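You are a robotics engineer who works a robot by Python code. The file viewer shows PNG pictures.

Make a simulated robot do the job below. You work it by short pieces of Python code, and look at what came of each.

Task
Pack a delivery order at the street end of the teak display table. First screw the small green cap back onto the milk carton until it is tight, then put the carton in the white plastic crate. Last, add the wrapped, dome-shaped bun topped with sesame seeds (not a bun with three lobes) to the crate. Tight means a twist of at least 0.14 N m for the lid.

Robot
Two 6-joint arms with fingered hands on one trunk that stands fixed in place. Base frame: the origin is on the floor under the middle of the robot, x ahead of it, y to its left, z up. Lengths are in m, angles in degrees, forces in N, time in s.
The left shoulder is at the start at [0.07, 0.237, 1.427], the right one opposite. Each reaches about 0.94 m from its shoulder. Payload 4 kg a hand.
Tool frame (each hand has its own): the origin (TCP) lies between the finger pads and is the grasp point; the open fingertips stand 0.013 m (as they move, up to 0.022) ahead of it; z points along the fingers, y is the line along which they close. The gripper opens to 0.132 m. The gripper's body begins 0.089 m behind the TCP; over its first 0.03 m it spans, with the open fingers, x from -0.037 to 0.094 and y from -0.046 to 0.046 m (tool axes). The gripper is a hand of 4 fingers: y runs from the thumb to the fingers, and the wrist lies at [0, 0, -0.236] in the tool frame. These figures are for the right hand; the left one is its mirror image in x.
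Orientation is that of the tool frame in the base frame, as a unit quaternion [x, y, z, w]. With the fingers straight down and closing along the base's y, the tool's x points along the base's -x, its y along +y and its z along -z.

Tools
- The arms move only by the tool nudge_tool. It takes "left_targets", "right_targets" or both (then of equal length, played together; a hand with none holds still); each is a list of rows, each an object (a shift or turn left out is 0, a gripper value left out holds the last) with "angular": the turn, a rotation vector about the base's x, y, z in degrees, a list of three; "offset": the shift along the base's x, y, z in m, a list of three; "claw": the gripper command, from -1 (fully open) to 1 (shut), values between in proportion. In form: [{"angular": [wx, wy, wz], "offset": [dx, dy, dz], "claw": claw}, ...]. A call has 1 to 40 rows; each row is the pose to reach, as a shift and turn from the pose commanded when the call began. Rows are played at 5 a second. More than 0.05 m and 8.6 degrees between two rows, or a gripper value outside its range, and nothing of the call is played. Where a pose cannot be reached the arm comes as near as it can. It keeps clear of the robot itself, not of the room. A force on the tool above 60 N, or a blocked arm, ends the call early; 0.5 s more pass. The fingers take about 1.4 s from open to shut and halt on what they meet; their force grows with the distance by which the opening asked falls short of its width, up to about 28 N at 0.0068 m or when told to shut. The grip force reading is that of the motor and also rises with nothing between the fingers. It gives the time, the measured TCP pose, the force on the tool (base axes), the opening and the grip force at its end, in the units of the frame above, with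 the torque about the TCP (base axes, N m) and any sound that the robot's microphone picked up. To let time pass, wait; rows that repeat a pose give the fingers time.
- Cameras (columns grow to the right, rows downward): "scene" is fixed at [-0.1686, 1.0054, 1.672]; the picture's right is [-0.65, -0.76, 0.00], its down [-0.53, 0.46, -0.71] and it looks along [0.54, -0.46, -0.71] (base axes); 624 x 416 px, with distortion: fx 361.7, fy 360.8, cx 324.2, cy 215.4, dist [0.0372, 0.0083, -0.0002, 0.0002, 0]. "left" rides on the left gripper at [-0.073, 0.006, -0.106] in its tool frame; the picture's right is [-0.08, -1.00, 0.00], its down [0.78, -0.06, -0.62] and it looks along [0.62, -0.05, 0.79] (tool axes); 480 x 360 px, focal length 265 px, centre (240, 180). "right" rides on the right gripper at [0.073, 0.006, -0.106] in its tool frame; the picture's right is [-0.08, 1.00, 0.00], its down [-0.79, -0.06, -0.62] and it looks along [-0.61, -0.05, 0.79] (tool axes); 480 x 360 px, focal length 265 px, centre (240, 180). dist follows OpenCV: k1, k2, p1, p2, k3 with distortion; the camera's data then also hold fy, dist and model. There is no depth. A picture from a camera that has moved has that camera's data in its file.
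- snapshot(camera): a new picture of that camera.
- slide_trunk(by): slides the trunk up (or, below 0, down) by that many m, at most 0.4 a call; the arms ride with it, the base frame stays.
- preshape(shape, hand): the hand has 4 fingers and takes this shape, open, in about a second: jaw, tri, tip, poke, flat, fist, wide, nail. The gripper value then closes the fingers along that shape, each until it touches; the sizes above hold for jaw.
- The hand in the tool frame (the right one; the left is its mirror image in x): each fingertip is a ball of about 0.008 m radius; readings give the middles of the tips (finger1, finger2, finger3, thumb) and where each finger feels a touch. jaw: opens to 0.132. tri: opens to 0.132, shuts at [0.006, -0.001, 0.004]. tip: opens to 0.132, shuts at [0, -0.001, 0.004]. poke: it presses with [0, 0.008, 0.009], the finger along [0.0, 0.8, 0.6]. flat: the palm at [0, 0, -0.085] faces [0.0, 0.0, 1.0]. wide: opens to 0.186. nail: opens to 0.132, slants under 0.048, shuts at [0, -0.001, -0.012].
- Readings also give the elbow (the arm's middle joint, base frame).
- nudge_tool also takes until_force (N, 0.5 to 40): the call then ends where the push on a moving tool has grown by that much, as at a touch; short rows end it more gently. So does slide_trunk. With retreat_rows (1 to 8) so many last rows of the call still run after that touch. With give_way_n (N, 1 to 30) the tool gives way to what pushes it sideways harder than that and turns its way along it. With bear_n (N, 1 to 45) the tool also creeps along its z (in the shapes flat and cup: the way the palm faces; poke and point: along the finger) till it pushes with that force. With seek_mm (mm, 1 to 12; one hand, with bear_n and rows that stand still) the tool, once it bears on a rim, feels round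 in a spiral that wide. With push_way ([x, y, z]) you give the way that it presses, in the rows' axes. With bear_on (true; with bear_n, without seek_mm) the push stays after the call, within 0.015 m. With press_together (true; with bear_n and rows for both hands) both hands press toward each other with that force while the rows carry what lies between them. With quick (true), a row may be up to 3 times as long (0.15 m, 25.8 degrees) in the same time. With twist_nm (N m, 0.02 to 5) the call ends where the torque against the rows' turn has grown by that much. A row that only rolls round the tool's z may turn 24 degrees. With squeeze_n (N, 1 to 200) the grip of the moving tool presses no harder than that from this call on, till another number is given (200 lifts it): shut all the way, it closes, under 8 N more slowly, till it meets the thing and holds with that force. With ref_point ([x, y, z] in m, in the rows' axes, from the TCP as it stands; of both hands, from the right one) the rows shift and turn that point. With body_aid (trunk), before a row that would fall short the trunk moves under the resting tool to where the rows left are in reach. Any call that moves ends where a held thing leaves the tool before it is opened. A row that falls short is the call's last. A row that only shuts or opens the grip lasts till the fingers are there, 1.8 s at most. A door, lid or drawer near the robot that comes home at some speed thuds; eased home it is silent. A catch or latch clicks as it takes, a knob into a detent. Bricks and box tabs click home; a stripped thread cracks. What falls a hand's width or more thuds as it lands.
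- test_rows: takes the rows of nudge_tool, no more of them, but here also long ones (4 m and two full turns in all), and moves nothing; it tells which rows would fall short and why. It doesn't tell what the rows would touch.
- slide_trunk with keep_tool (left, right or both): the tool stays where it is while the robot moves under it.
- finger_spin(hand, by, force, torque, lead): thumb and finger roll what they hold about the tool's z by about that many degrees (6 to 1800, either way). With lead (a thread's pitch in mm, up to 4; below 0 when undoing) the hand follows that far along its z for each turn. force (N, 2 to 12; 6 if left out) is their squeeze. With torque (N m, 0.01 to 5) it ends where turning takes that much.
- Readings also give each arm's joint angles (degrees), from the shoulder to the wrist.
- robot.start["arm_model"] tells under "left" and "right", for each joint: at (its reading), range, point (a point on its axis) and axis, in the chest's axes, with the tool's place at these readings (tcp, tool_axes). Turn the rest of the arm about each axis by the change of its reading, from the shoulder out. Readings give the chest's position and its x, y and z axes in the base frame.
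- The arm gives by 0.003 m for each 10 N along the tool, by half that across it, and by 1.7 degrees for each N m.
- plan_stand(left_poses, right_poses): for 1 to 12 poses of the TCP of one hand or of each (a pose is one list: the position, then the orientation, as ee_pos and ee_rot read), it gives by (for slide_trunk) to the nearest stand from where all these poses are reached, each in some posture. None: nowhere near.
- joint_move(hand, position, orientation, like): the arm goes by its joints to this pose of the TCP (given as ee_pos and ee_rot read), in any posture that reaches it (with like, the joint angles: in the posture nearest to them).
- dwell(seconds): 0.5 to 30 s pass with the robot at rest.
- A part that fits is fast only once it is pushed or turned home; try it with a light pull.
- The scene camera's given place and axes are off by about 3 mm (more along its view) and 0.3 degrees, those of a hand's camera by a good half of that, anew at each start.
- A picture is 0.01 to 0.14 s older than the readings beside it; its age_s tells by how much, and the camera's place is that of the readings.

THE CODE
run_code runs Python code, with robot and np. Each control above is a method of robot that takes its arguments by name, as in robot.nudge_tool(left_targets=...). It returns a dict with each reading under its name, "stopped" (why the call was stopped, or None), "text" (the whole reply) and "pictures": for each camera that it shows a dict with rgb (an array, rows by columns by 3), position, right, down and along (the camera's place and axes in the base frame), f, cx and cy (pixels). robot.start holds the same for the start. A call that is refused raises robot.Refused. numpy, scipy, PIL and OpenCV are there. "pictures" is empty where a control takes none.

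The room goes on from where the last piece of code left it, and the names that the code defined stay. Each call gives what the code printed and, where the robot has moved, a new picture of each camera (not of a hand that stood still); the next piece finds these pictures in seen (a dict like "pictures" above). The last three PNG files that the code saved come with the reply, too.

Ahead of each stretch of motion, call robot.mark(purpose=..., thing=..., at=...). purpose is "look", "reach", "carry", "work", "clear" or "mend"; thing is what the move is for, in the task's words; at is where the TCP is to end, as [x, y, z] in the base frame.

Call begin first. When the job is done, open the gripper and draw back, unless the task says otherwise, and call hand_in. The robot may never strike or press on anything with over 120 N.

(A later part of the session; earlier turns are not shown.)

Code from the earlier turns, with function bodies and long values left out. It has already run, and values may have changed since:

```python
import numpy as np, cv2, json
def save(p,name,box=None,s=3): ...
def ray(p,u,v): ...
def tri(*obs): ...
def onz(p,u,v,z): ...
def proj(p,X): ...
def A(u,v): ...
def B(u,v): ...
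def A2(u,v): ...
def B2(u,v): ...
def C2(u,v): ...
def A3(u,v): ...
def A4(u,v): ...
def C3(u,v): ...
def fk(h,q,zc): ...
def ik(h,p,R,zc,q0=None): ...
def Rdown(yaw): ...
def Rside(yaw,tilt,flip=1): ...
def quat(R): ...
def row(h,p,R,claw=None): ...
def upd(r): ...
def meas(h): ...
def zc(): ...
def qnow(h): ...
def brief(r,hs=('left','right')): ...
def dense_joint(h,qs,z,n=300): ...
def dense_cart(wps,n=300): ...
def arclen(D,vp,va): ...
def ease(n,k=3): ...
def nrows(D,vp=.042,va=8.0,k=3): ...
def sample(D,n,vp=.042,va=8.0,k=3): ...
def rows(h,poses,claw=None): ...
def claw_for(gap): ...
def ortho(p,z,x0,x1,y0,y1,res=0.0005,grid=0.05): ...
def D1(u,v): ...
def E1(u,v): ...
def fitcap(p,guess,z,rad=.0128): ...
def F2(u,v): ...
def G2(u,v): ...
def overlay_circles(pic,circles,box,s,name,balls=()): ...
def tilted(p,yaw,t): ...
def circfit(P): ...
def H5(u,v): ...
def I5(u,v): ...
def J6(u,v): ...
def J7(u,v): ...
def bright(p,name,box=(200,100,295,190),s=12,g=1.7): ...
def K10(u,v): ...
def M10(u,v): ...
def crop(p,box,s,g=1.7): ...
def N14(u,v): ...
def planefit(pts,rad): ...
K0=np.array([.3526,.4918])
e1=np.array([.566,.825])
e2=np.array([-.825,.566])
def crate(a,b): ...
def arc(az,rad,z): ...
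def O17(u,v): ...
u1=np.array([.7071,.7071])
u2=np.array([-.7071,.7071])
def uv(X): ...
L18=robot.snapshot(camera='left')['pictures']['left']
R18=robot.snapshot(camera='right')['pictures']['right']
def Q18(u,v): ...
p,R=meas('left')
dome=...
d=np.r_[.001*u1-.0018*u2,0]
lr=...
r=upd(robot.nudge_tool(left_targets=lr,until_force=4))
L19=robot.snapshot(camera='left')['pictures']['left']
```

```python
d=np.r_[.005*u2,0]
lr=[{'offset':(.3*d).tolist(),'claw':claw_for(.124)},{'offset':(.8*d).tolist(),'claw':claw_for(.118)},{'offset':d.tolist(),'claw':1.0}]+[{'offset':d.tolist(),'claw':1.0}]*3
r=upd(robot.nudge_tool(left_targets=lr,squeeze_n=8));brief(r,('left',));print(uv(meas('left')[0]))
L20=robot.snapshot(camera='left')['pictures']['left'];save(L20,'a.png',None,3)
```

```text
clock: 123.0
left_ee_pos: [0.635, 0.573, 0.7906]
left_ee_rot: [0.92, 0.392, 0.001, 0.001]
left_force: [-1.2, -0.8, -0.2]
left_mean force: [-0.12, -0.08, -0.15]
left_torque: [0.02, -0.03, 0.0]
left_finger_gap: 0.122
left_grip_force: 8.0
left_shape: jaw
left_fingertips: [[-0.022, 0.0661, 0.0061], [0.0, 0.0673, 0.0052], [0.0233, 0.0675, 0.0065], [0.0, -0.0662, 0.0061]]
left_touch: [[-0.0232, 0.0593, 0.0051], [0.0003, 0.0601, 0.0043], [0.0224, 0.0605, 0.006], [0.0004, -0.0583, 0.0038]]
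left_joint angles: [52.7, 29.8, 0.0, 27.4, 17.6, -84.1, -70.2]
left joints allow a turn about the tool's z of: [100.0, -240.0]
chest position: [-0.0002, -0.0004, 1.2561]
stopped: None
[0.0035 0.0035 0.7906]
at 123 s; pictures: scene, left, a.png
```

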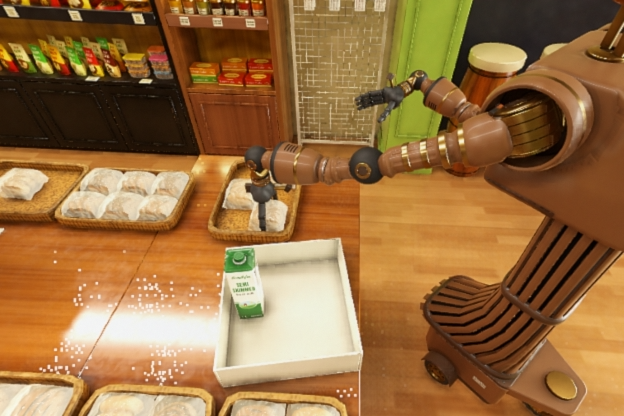

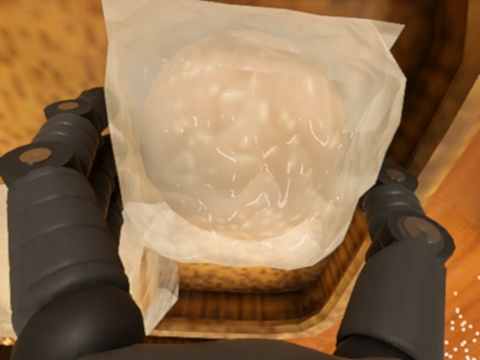

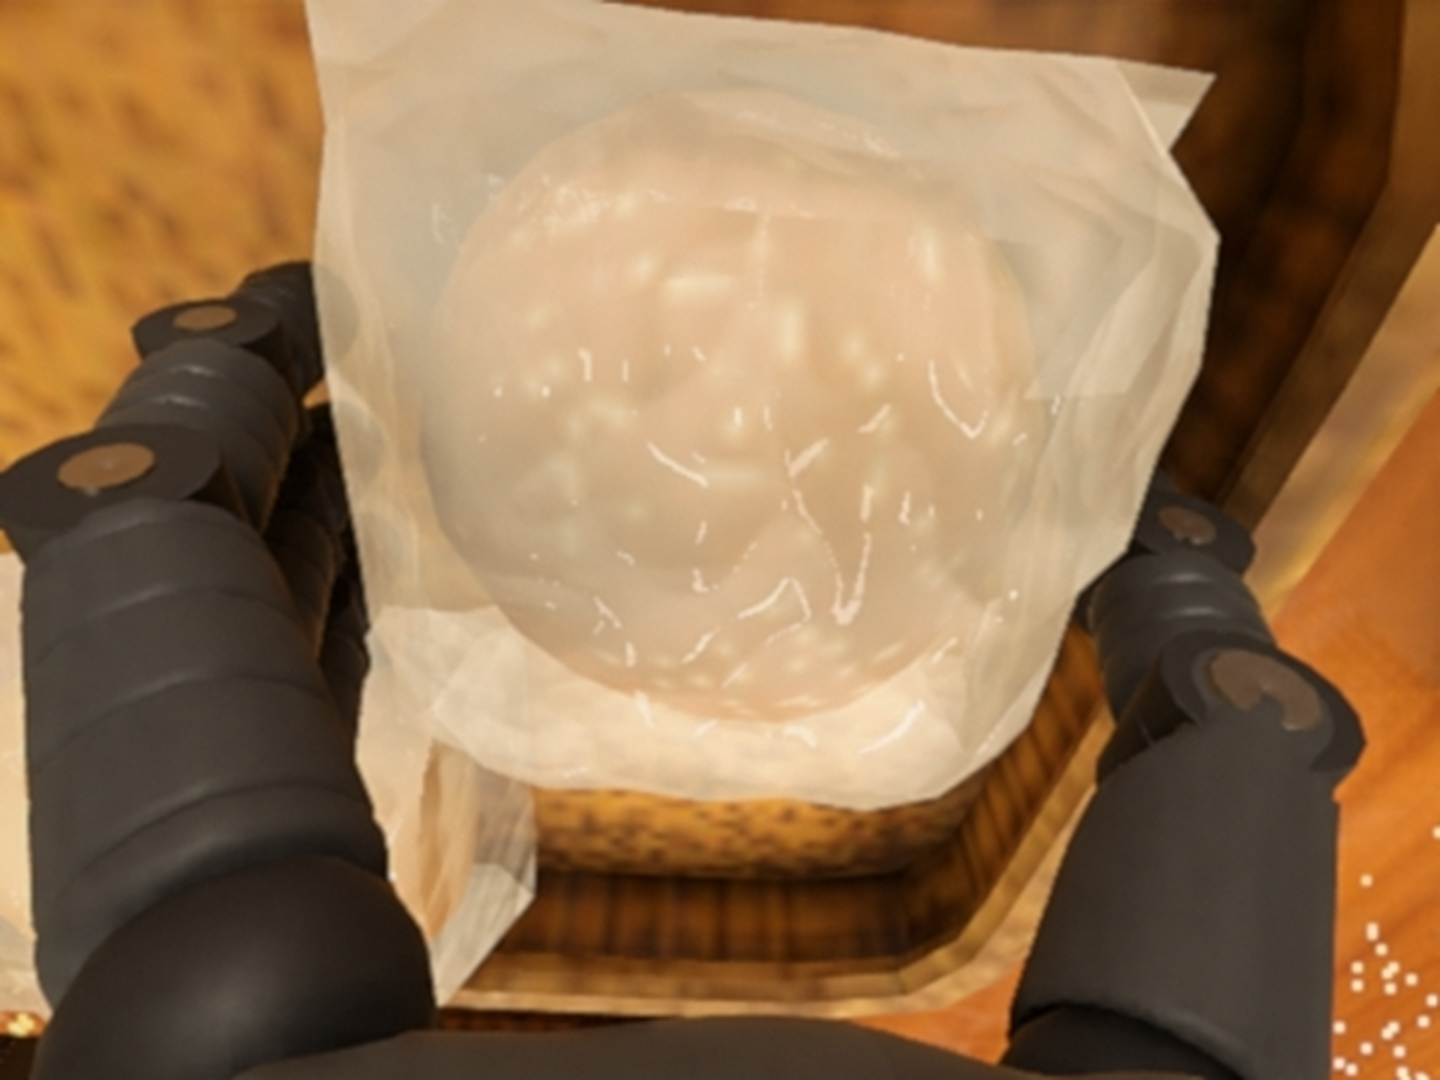

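```python
for rel in (-.50,-.52,-.635):
    print('rel',rel)
    for a in (.11,.125,.14):
        s=''
        for b in (.09,.105,.12,.135):
            xy=crate(a,b);q,e=ik('left',[*xy,1.3+rel],Rdown(-124.4),1.3,[20,50,0,70,50,-90,-50])
            s+=' | %.2f,%.2f '%tuple(xy)+('J1 %3.0f J2 %3.0f J4 %3.0f J6 %4.0f'%(q[0],q[1],q[3],q[5]) if e<1e-4 else '----------------------------')
        print(a,s)
BP=crate(.13,.112)
robot.mark(purpose='carry',thing='wrapped dome-shaped sesame bun',at=[round(BP[0],3),round(BP[1],3),0.79])
r=upd(robot.slide_trunk(by=0.17));brief(r,('left',))
```

```text
rel -0.5
0.11  | 0.34,0.63 J1 -34 J2  80 J4  88 J6  -56 | 0.33,0.64 ---------------------------- | 0.32,0.65 ---------------------------- | 0.30,0.66 ----------------------------
0.125  | 0.35,0.65 J1 -27 J2  75 J4  84 J6  -62 | 0.34,0.65 J1 -34 J2  80 J4  84 J6  -55 | 0.32,0.66 ---------------------------- | 0.31,0.67 ----------------------------
0.14  | 0.36,0.66 J1 -21 J2  71 J4  81 J6  -66 | 0.35,0.67 J1 -26 J2  75 J4  81 J6  -62 | 0.33,0.68 J1 -32 J2  79 J4  81 J6  -56 | 0.32,0.68 J1 -43 J2  87 J4  80 J6  -48
rel -0.52
0.11  | 0.34,0.63 J1 -27 J2  72 J4  85 J6  -62 | 0.33,0.64 J1 -32 J2  76 J4  85 J6  -57 | 0.32,0.65 J1 -39 J2  81 J4  85 J6  -51 | 0.30,0.66 ----------------------------
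0.125  | 0.35,0.65 J1 -22 J2  69 J4  82 J6  -65 | 0.34,0.65 J1 -26 J2  72 J4  82 J6  -61 | 0.32,0.66 J1 -31 J2  75 J4  82 J6  -57 | 0.31,0.67 J1 -37 J2  80 J4  81 J6  -52
0.14  | 0.36,0.66 J1 -17 J2  66 J4  78 J6  -68 | 0.35,0.67 J1 -21 J2  69 J4  78 J6  -65 | 0.33,0.68 J1 -25 J2  72 J4  78 J6  -61 | 0.32,0.68 J1 -30 J2  75 J4  78 J6  -58
rel -0.635
0.11  | 0.34,0.63 J1  -9 J2  48 J4  65 J6  -65 | 0.33,0.64 J1 -11 J2  50 J4  65 J6  -64 | 0.32,0.65 J1 -13 J2  51 J4  65 J6  -63 | 0.30,0.66 J1 -15 J2  52 J4  65 J6  -61
0.125  | 0.35,0.65 J1  -5 J2  48 J4  61 J6  -66 | 0.34,0.65 J1  -7 J2  49 J4  61 J6  -65 | 0.32,0.66 J1  -9 J2  50 J4  61 J6  -63 | 0.31,0.67 J1 -11 J2  51 J4  60 J6  -62
0.14  | 0.36,0.66 J1  -2 J2  47 J4  56 J6  -66 | 0.35,0.67 J1  -3 J2  48 J4  56 J6  -65 | 0.33,0.68 J1  -5 J2  49 J4  56 J6  -64 | 0.32,0.68 J1  -7 J2  51 J4  56 J6  -63
clock: 125.6
left_ee_pos: [0.6353, 0.572, 0.9597]
left_ee_rot: [0.92, 0.392, 0.0, 0.0]
left_force: [-0.2, 0.4, -0.3]
left_torque: [-0.01, -0.01, 0.0]
left_finger_gap: 0.1172
left_grip_force: 8.0
left_shape: jaw
left_fingertips: [[-0.0229, 0.0652, 0.0062], [-0.0003, 0.066, 0.0065], [0.023, 0.0657, 0.0054], [-0.0003, -0.0649, 0.0054]]
left_touch: [[-0.0232, 0.0584, 0.0037], [0.0002, 0.0589, 0.0051], [0.0226, 0.0601, 0.0032], [0.0003, -0.0576, 0.0026]]
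left_joint angles: [52.9, 29.7, 0.0, 27.2, 17.5, -84.1, -70.2]
chest position: [0.0013, 0.0003, 1.4248]
stopped: None
at 126 s; pictures: scene, right, left
```

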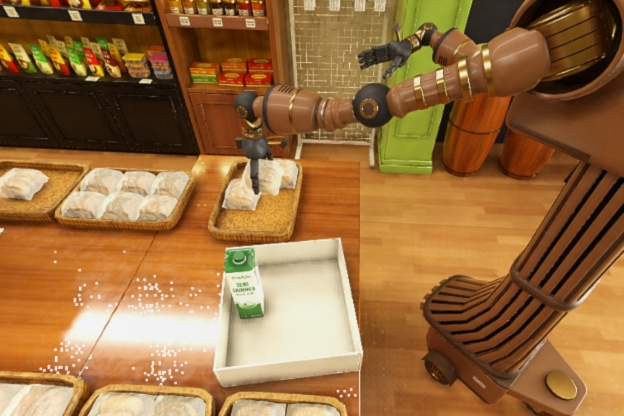

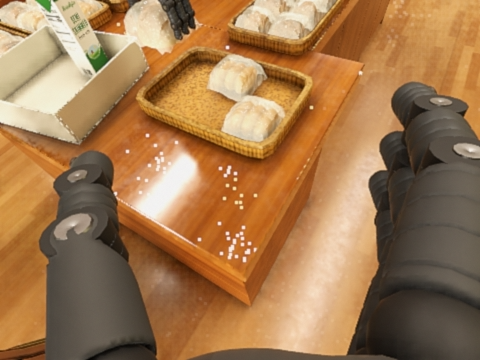

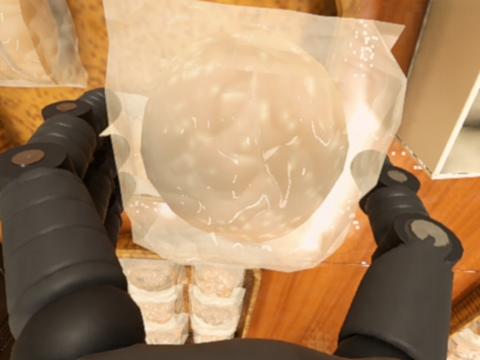

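```python
cur={h:meas(h) for h in ('left','right')};Z=zc()
def cw(a,b,z): return np.r_[crate(a,b),z]
W=[cur['left'],(cw(.172,-.07,.94),Rdown(-130)),(cw(.142,.04,.917),Rdown(-126)),(cw(.135,.107,.897),Rdown(-124.4)),(cw(.135,.114,.865),Rdown(-124.4)),(cw(.135,.114,.803),Rdown(-124.4))]
DL=dense_cart(W);n=nrows(DL,.032,k=3);pl=sample(DL,n,.032,k=3)
q=qnow('left')
for p_,R_ in pl:
    q,e=ik('left',p_,R_,Z,q);print(p_,'a,b',round((p_[:2]-K0)@e1,3),round((p_[:2]-K0)@e2,3),q.round(0),round(e,4))
lr=rows('left',pl)
t=robot.test_rows(left_targets=lr+[row('left',cw(.135,.114,.778),Rdown(-124.4))])['text'];print(n,t)
if 'every row is in reach' in t:
    robot.mark(purpose='carry',thing='wrapped dome-shaped sesame bun',at=cw(.135,.114,.787).round(3).tolist())
    r=upd(robot.nudge_tool(left_targets=lr));brief(r,('left',))
    p,R=meas('left')
    if r['stopped'] is None and np.linalg.norm(p-pl[-1][0])<.008:
        r=upd(robot.nudge_tool(left_targets=[{'offset':[0,0,-z]} for z in (.004,.008,.011,.0135,.016,.018,.020,.022,.024,.026)],until_force=2.0));brief(r,('left',))
```

```text
[0.6282 0.5727 0.9588] a,b 0.223 -0.182 [ 50.  30.   0.  32.  19. -86. -69.] 0.0
[0.6109 0.5746 0.9565] a,b 0.215 -0.166 [ 44.  32.   0.  41.  22. -89. -67.] 0.0
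[0.5837 0.5786 0.9526] a,b 0.202 -0.142 [ 36.  35.   0.  50.  27. -92. -64.] 0.0
[0.5537 0.584  0.9479] a,b 0.19 -0.114 [ 29.  38.   0.  58.  33. -93. -60.] 0.0
[0.5238 0.5904 0.9429] a,b 0.178 -0.085 [ 22.  41.   0.  65.  38. -93. -57.] 0.0
[0.4943 0.5975 0.9375] a,b 0.167 -0.057 [ 16.  45.   0.  70.  43. -91. -54.] 0.0
[0.4652 0.6062 0.932 ] a,b 0.158 -0.028 [  9.  49.   0.  74.  49. -88. -51.] 0.0
[0.4367 0.6165 0.926 ] a,b 0.15 0.001 [  2.  54.   0.  76.  54. -84. -48.] 0.0
[0.4087 0.6278 0.9193] a,b 0.144 0.031 [ -5.  58.   0.  78.  60. -79. -46.] 0.0
[0.3814 0.6406 0.9128] a,b 0.139 0.06 [-12.  63.   0.  79.  65. -73. -46.] 0.0
[0.355  0.6552 0.9061] a,b 0.136 0.091 [-19.  67.   0.  79.  71. -67. -46.] 0.0
[0.3373 0.666  0.8862] a,b 0.135 0.111 [-21.  66.   0.  76.  71. -65. -48.] 0.0
[0.335  0.6677 0.8555] a,b 0.135 0.114 [-16.  60.   0.  71.  66. -66. -52.] 0.0
[0.335  0.6677 0.8277] a,b 0.135 0.114 [-11.  55.   0.  66.  62. -66. -56.] 0.0
[0.335  0.6677 0.8102] a,b 0.135 0.114 [ -9.  52.   0.  62.  59. -65. -58.] 0.0
[0.335  0.6677 0.803 ] a,b 0.135 0.114 [ -8.  51.   0.  61.  58. -65. -59.] 0.0
16 every row is in reach
left fingertips at the last pose, as now bent (base frame): [[0.376, 0.613, 0.773], [0.389, 0.631, 0.773], [0.402, 0.65, 0.773], [0.281, 0.705, 0.774]]
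clock: 129.2
left_ee_pos: [0.3338, 0.6699, 0.8067]
left_ee_rot: [0.884, 0.467, 0.001, -0.001]
left_force: [-0.6, -0.6, -0.4]
left_torque: [0.01, -0.03, 0.01]
left_finger_gap: 0.117
left_grip_force: 7.8
left_shape: jaw
left_fingertips: [[-0.0229, 0.0652, 0.0062], [-0.0003, 0.066, 0.0065], [0.023, 0.0657, 0.0054], [-0.0003, -0.0649, 0.0054]]
left_touch: [[-0.0224, 0.0593, 0.004], [0.0007, 0.06, 0.0045], [0.0223, 0.0602, 0.0041], [0.0001, -0.0586, 0.0025]]
left_joint angles: [-8.5, 51.9, 0.0, 61.7, 58.8, -65.1, -58.5]
left joints allow a turn about the tool's z of: [110.0, -230.0]
chest position: [0.0007, 0.0007, 1.4234]
stopped: None
clock: 131.0
left_ee_pos: [0.3334, 0.6689, 0.789]
left_ee_rot: [0.884, 0.467, 0.002, -0.002]
left_force: [0.3, -0.3, -0.9]
left_torque: [-0.05, 0.03, -0.02]
left_finger_gap: 0.1165
left_grip_force: 8.0
left_shape: jaw
left_fingertips: [[-0.023, 0.0663, 0.0059], [0.0002, 0.0658, 0.0042], [0.023, 0.0661, 0.005], [-0.0003, -0.0649, 0.0054]]
left_touch: [[-0.0223, 0.0594, 0.0042], [0.0008, 0.0599, 0.0051], [0.0234, 0.0597, 0.0046], [-0.0003, -0.058, 0.0041]]
left_joint angles: [-6.2, 49.5, 0.0, 58.1, 56.8, -64.2, -60.7]
left joints allow a turn about the tool's z of: [110.0, -230.0]
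chest position: [0.0006, 0.001, 1.4233]
stopped in row 7 (left hand): the force on the tool changed by as much as was asked; the commanded pose now lies on the row's line, as far along as the tool got
stopped: stopped in row 7 (left hand): the force on the tool changed by as much as was asked; the commanded pose now lies on the row's line, as far along as the tool got
at 131 s; pictures: scene, left
```

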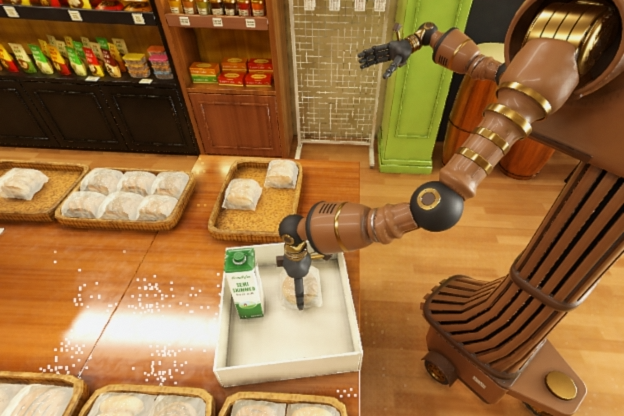

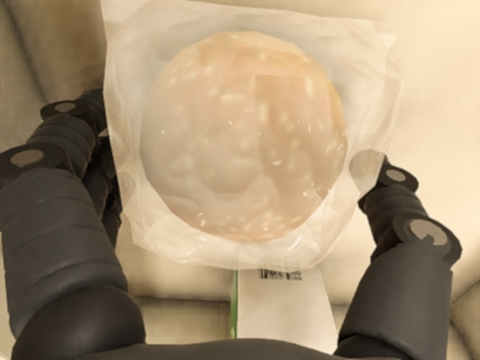

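```python
cur={h:meas(h) for h in ('left','right')};Z=zc()
p,R=cur['left']
W=[(p,R),(p+[0,0,.07],R),(cw(.133,.09,.90),R),(cw(.125,.0,.945),R),(cw(.11,-.10,.99),R)]
DL=dense_cart(W);n=nrows(DL,.034);pl=[(p,R)]*2+sample(DL,n,.034)
lr=rows('left',pl,[claw_for(.126)]+[-1]*(len(pl)-1))
q=qnow('left')
for p_,R_ in pl:
    q,e=ik('left',p_,R_,Z,q);print(p_,'a,b',round((p_[:2]-K0)@e1,3),round((p_[:2]-K0)@e2,3),q.round(0),round(e,4))
t=robot.test_rows(left_targets=lr)['text'];print(n,t)
if 'every row is in reach' in t:
    robot.mark(purpose='clear',thing='wrapped dome-shaped sesame bun',at=pl[-1][0].round(3).tolist())
    r=upd(robot.nudge_tool(left_targets=lr));brief(r)
    sF=robot.snapshot(camera='scene')['pictures']['scene'];save(sF,'a.png',(195,140,375,395),5)
    RF=robot.snapshot(camera='right')['pictures']['right'];save(RF,'b.png',(0,0,330,170),4)
```

```text
[0.3334 0.6689 0.789 ] a,b 0.135 0.116 [ -6.  50.   0.  58.  57. -64. -61.] 0.0
[0.3334 0.6689 0.789 ] a,b 0.135 0.116 [ -6.  50.   0.  58.  57. -64. -61.] 0.0
[0.3334 0.6689 0.7964] a,b 0.135 0.116 [ -8.  51.   0.  60.  58. -64. -60.] 0.0
[0.3334 0.6689 0.8145] a,b 0.135 0.116 [-10.  53.   0.  64.  60. -65. -57.] 0.0
[0.3334 0.6689 0.8433] a,b 0.135 0.116 [-15.  58.   0.  70.  64. -65. -53.] 0.0
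[0.337  0.666  0.8743] a,b 0.135 0.111 [-19.  64.   0.  75.  69. -65. -49.] 0.0
[0.3527 0.6532 0.8989] a,b 0.133 0.091 [-19.  67.   0.  80.  70. -67. -45.] 0.0
[0.3731 0.6367 0.9168] a,b 0.131 0.065 [-16.  66.   0.  82.  68. -71. -42.] 0.0
[0.3957 0.6183 0.9298] a,b 0.129 0.036 [-11.  63.   0.  84.  64. -76. -40.] 0.0
[0.4183 0.5993 0.942 ] a,b 0.126 0.007 [ -5.  60.   0.  85.  60. -82. -38.] 0.0
[0.44   0.5801 0.9554] a,b 0.122 -0.022 [ -0.  56.   0.  86.  56. -88. -37.] 0.0
[0.4614 0.5605 0.9685] a,b 0.118 -0.051 [  5.  52.   0.  87.  52. -93. -37.] 0.0
[0.4805 0.5424 0.98  ] a,b 0.114 -0.077 [  9.  48.   0.  87.  48. -97. -37.] 0.0
[0.4925 0.5308 0.9871] a,b 0.111 -0.093 [  12.   46.    0.   87.   45. -100.  -36.] 0.0
[0.4974 0.526  0.99  ] a,b 0.11 -0.1 [  13.   45.    0.   87.   44. -101.  -36.] 0.0
13 every row is in reach
left fingertips at the last pose, as now bent (base frame): [[0.54, 0.469, 0.984], [0.553, 0.488, 0.985], [0.567, 0.507, 0.985], [0.445, 0.562, 0.985]]
clock: 135.2
left_ee_pos: [0.4977, 0.5269, 0.9907]
left_ee_rot: [0.884, 0.467, 0.002, -0.002]
left_force: [0.5, -0.8, -0.2]
left_torque: [0.01, 0.02, 0.01]
left_finger_gap: 0.1312
left_grip_force: 0.1
left_shape: jaw
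left_fingertips: [[-0.0234, 0.0737, 0.0049], [0.0, 0.074, 0.0055], [0.0228, 0.0739, 0.0047], [0.0001, -0.0764, 0.0027]]
left_joint angles: [13.4, 44.8, 0.0, 86.6, 44.0, -101.0, -36.8]
right_ee_pos: [0.695, 0.0217, 1.1266]
right_ee_rot: [0.63, 0.507, 0.455, -0.372]
right_force: [0.2, 0.2, 0.4]
right_torque: [0.02, 0.01, 0.01]
right_finger_gap: 0.1321
right_grip_force: 0.1
right_shape: jaw
right_fingertips: [[0.0231, 0.0736, 0.0064], [-0.0004, 0.0737, 0.0044], [-0.0235, 0.0741, 0.0053], [0.0003, -0.0754, 0.0046]]
right_joint angles: [36.5, -4.1, 0.0, 66.1, 65.9, -81.3, 16.8]
left joints allow a turn about the tool's z of: [130.0, -210.0]
chest position: [0.0007, 0.0004, 1.4233]
stopped: None
at 135 s; pictures: scene, left, a.png, b.png
```

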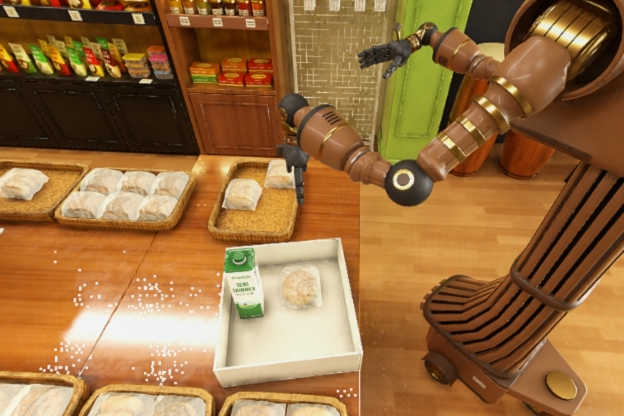

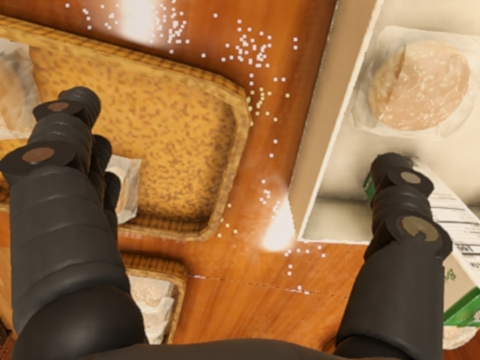

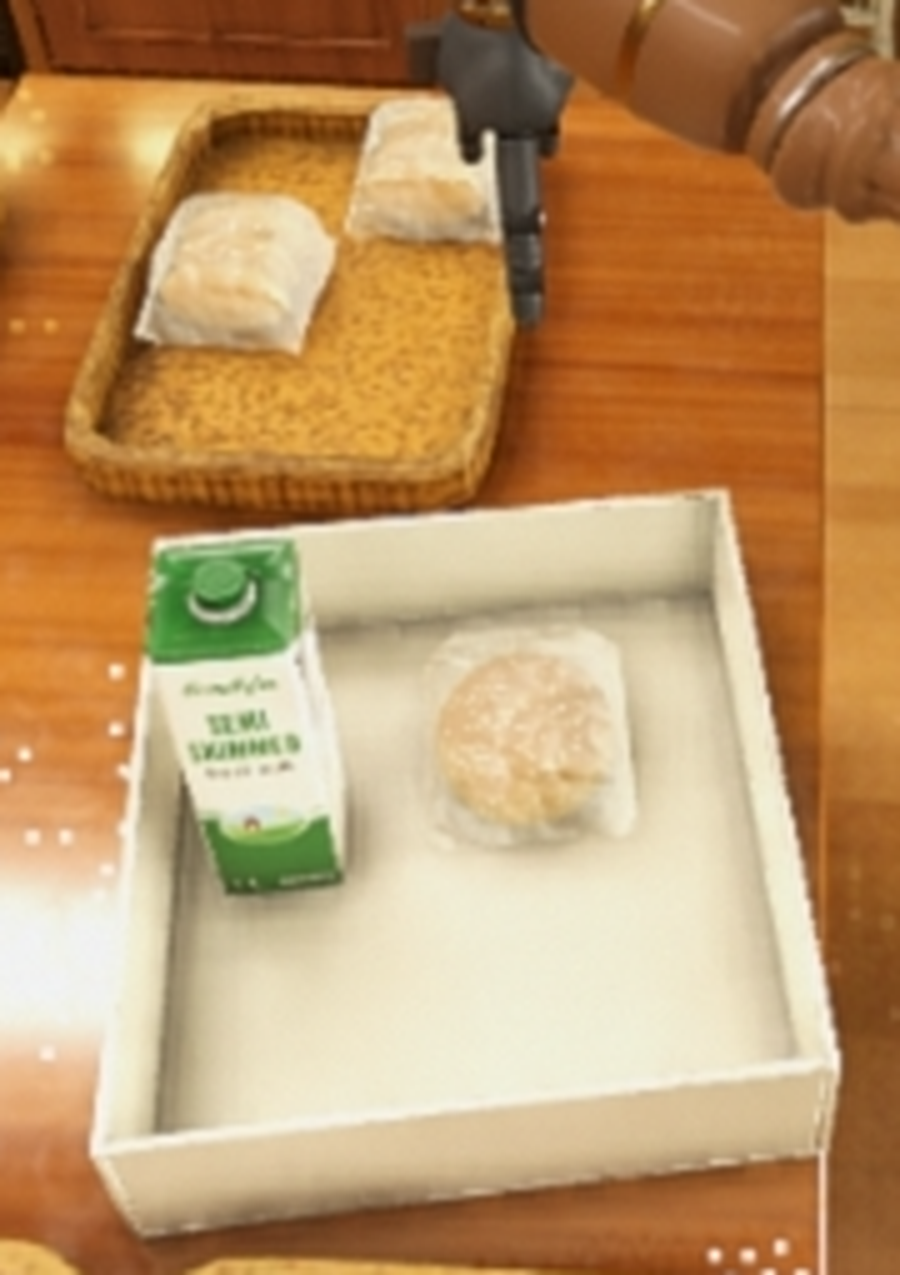

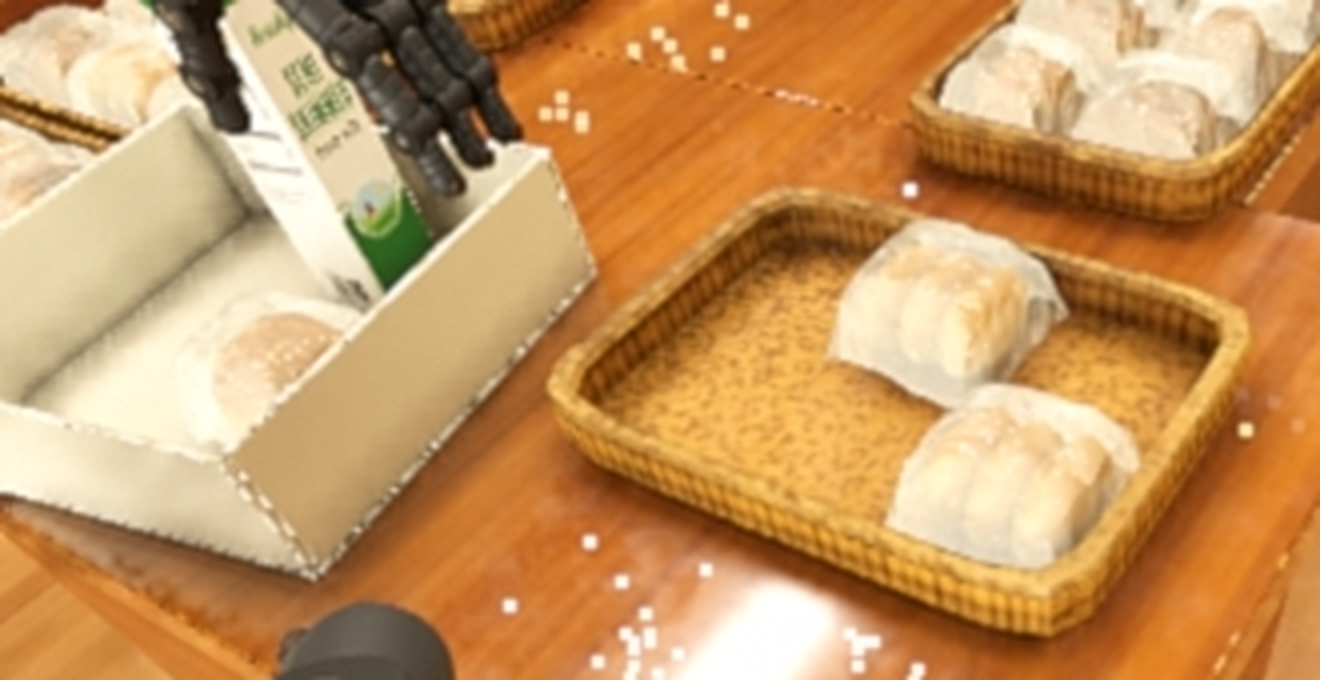

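Request:
hand_in()

```text
Handed in.
```

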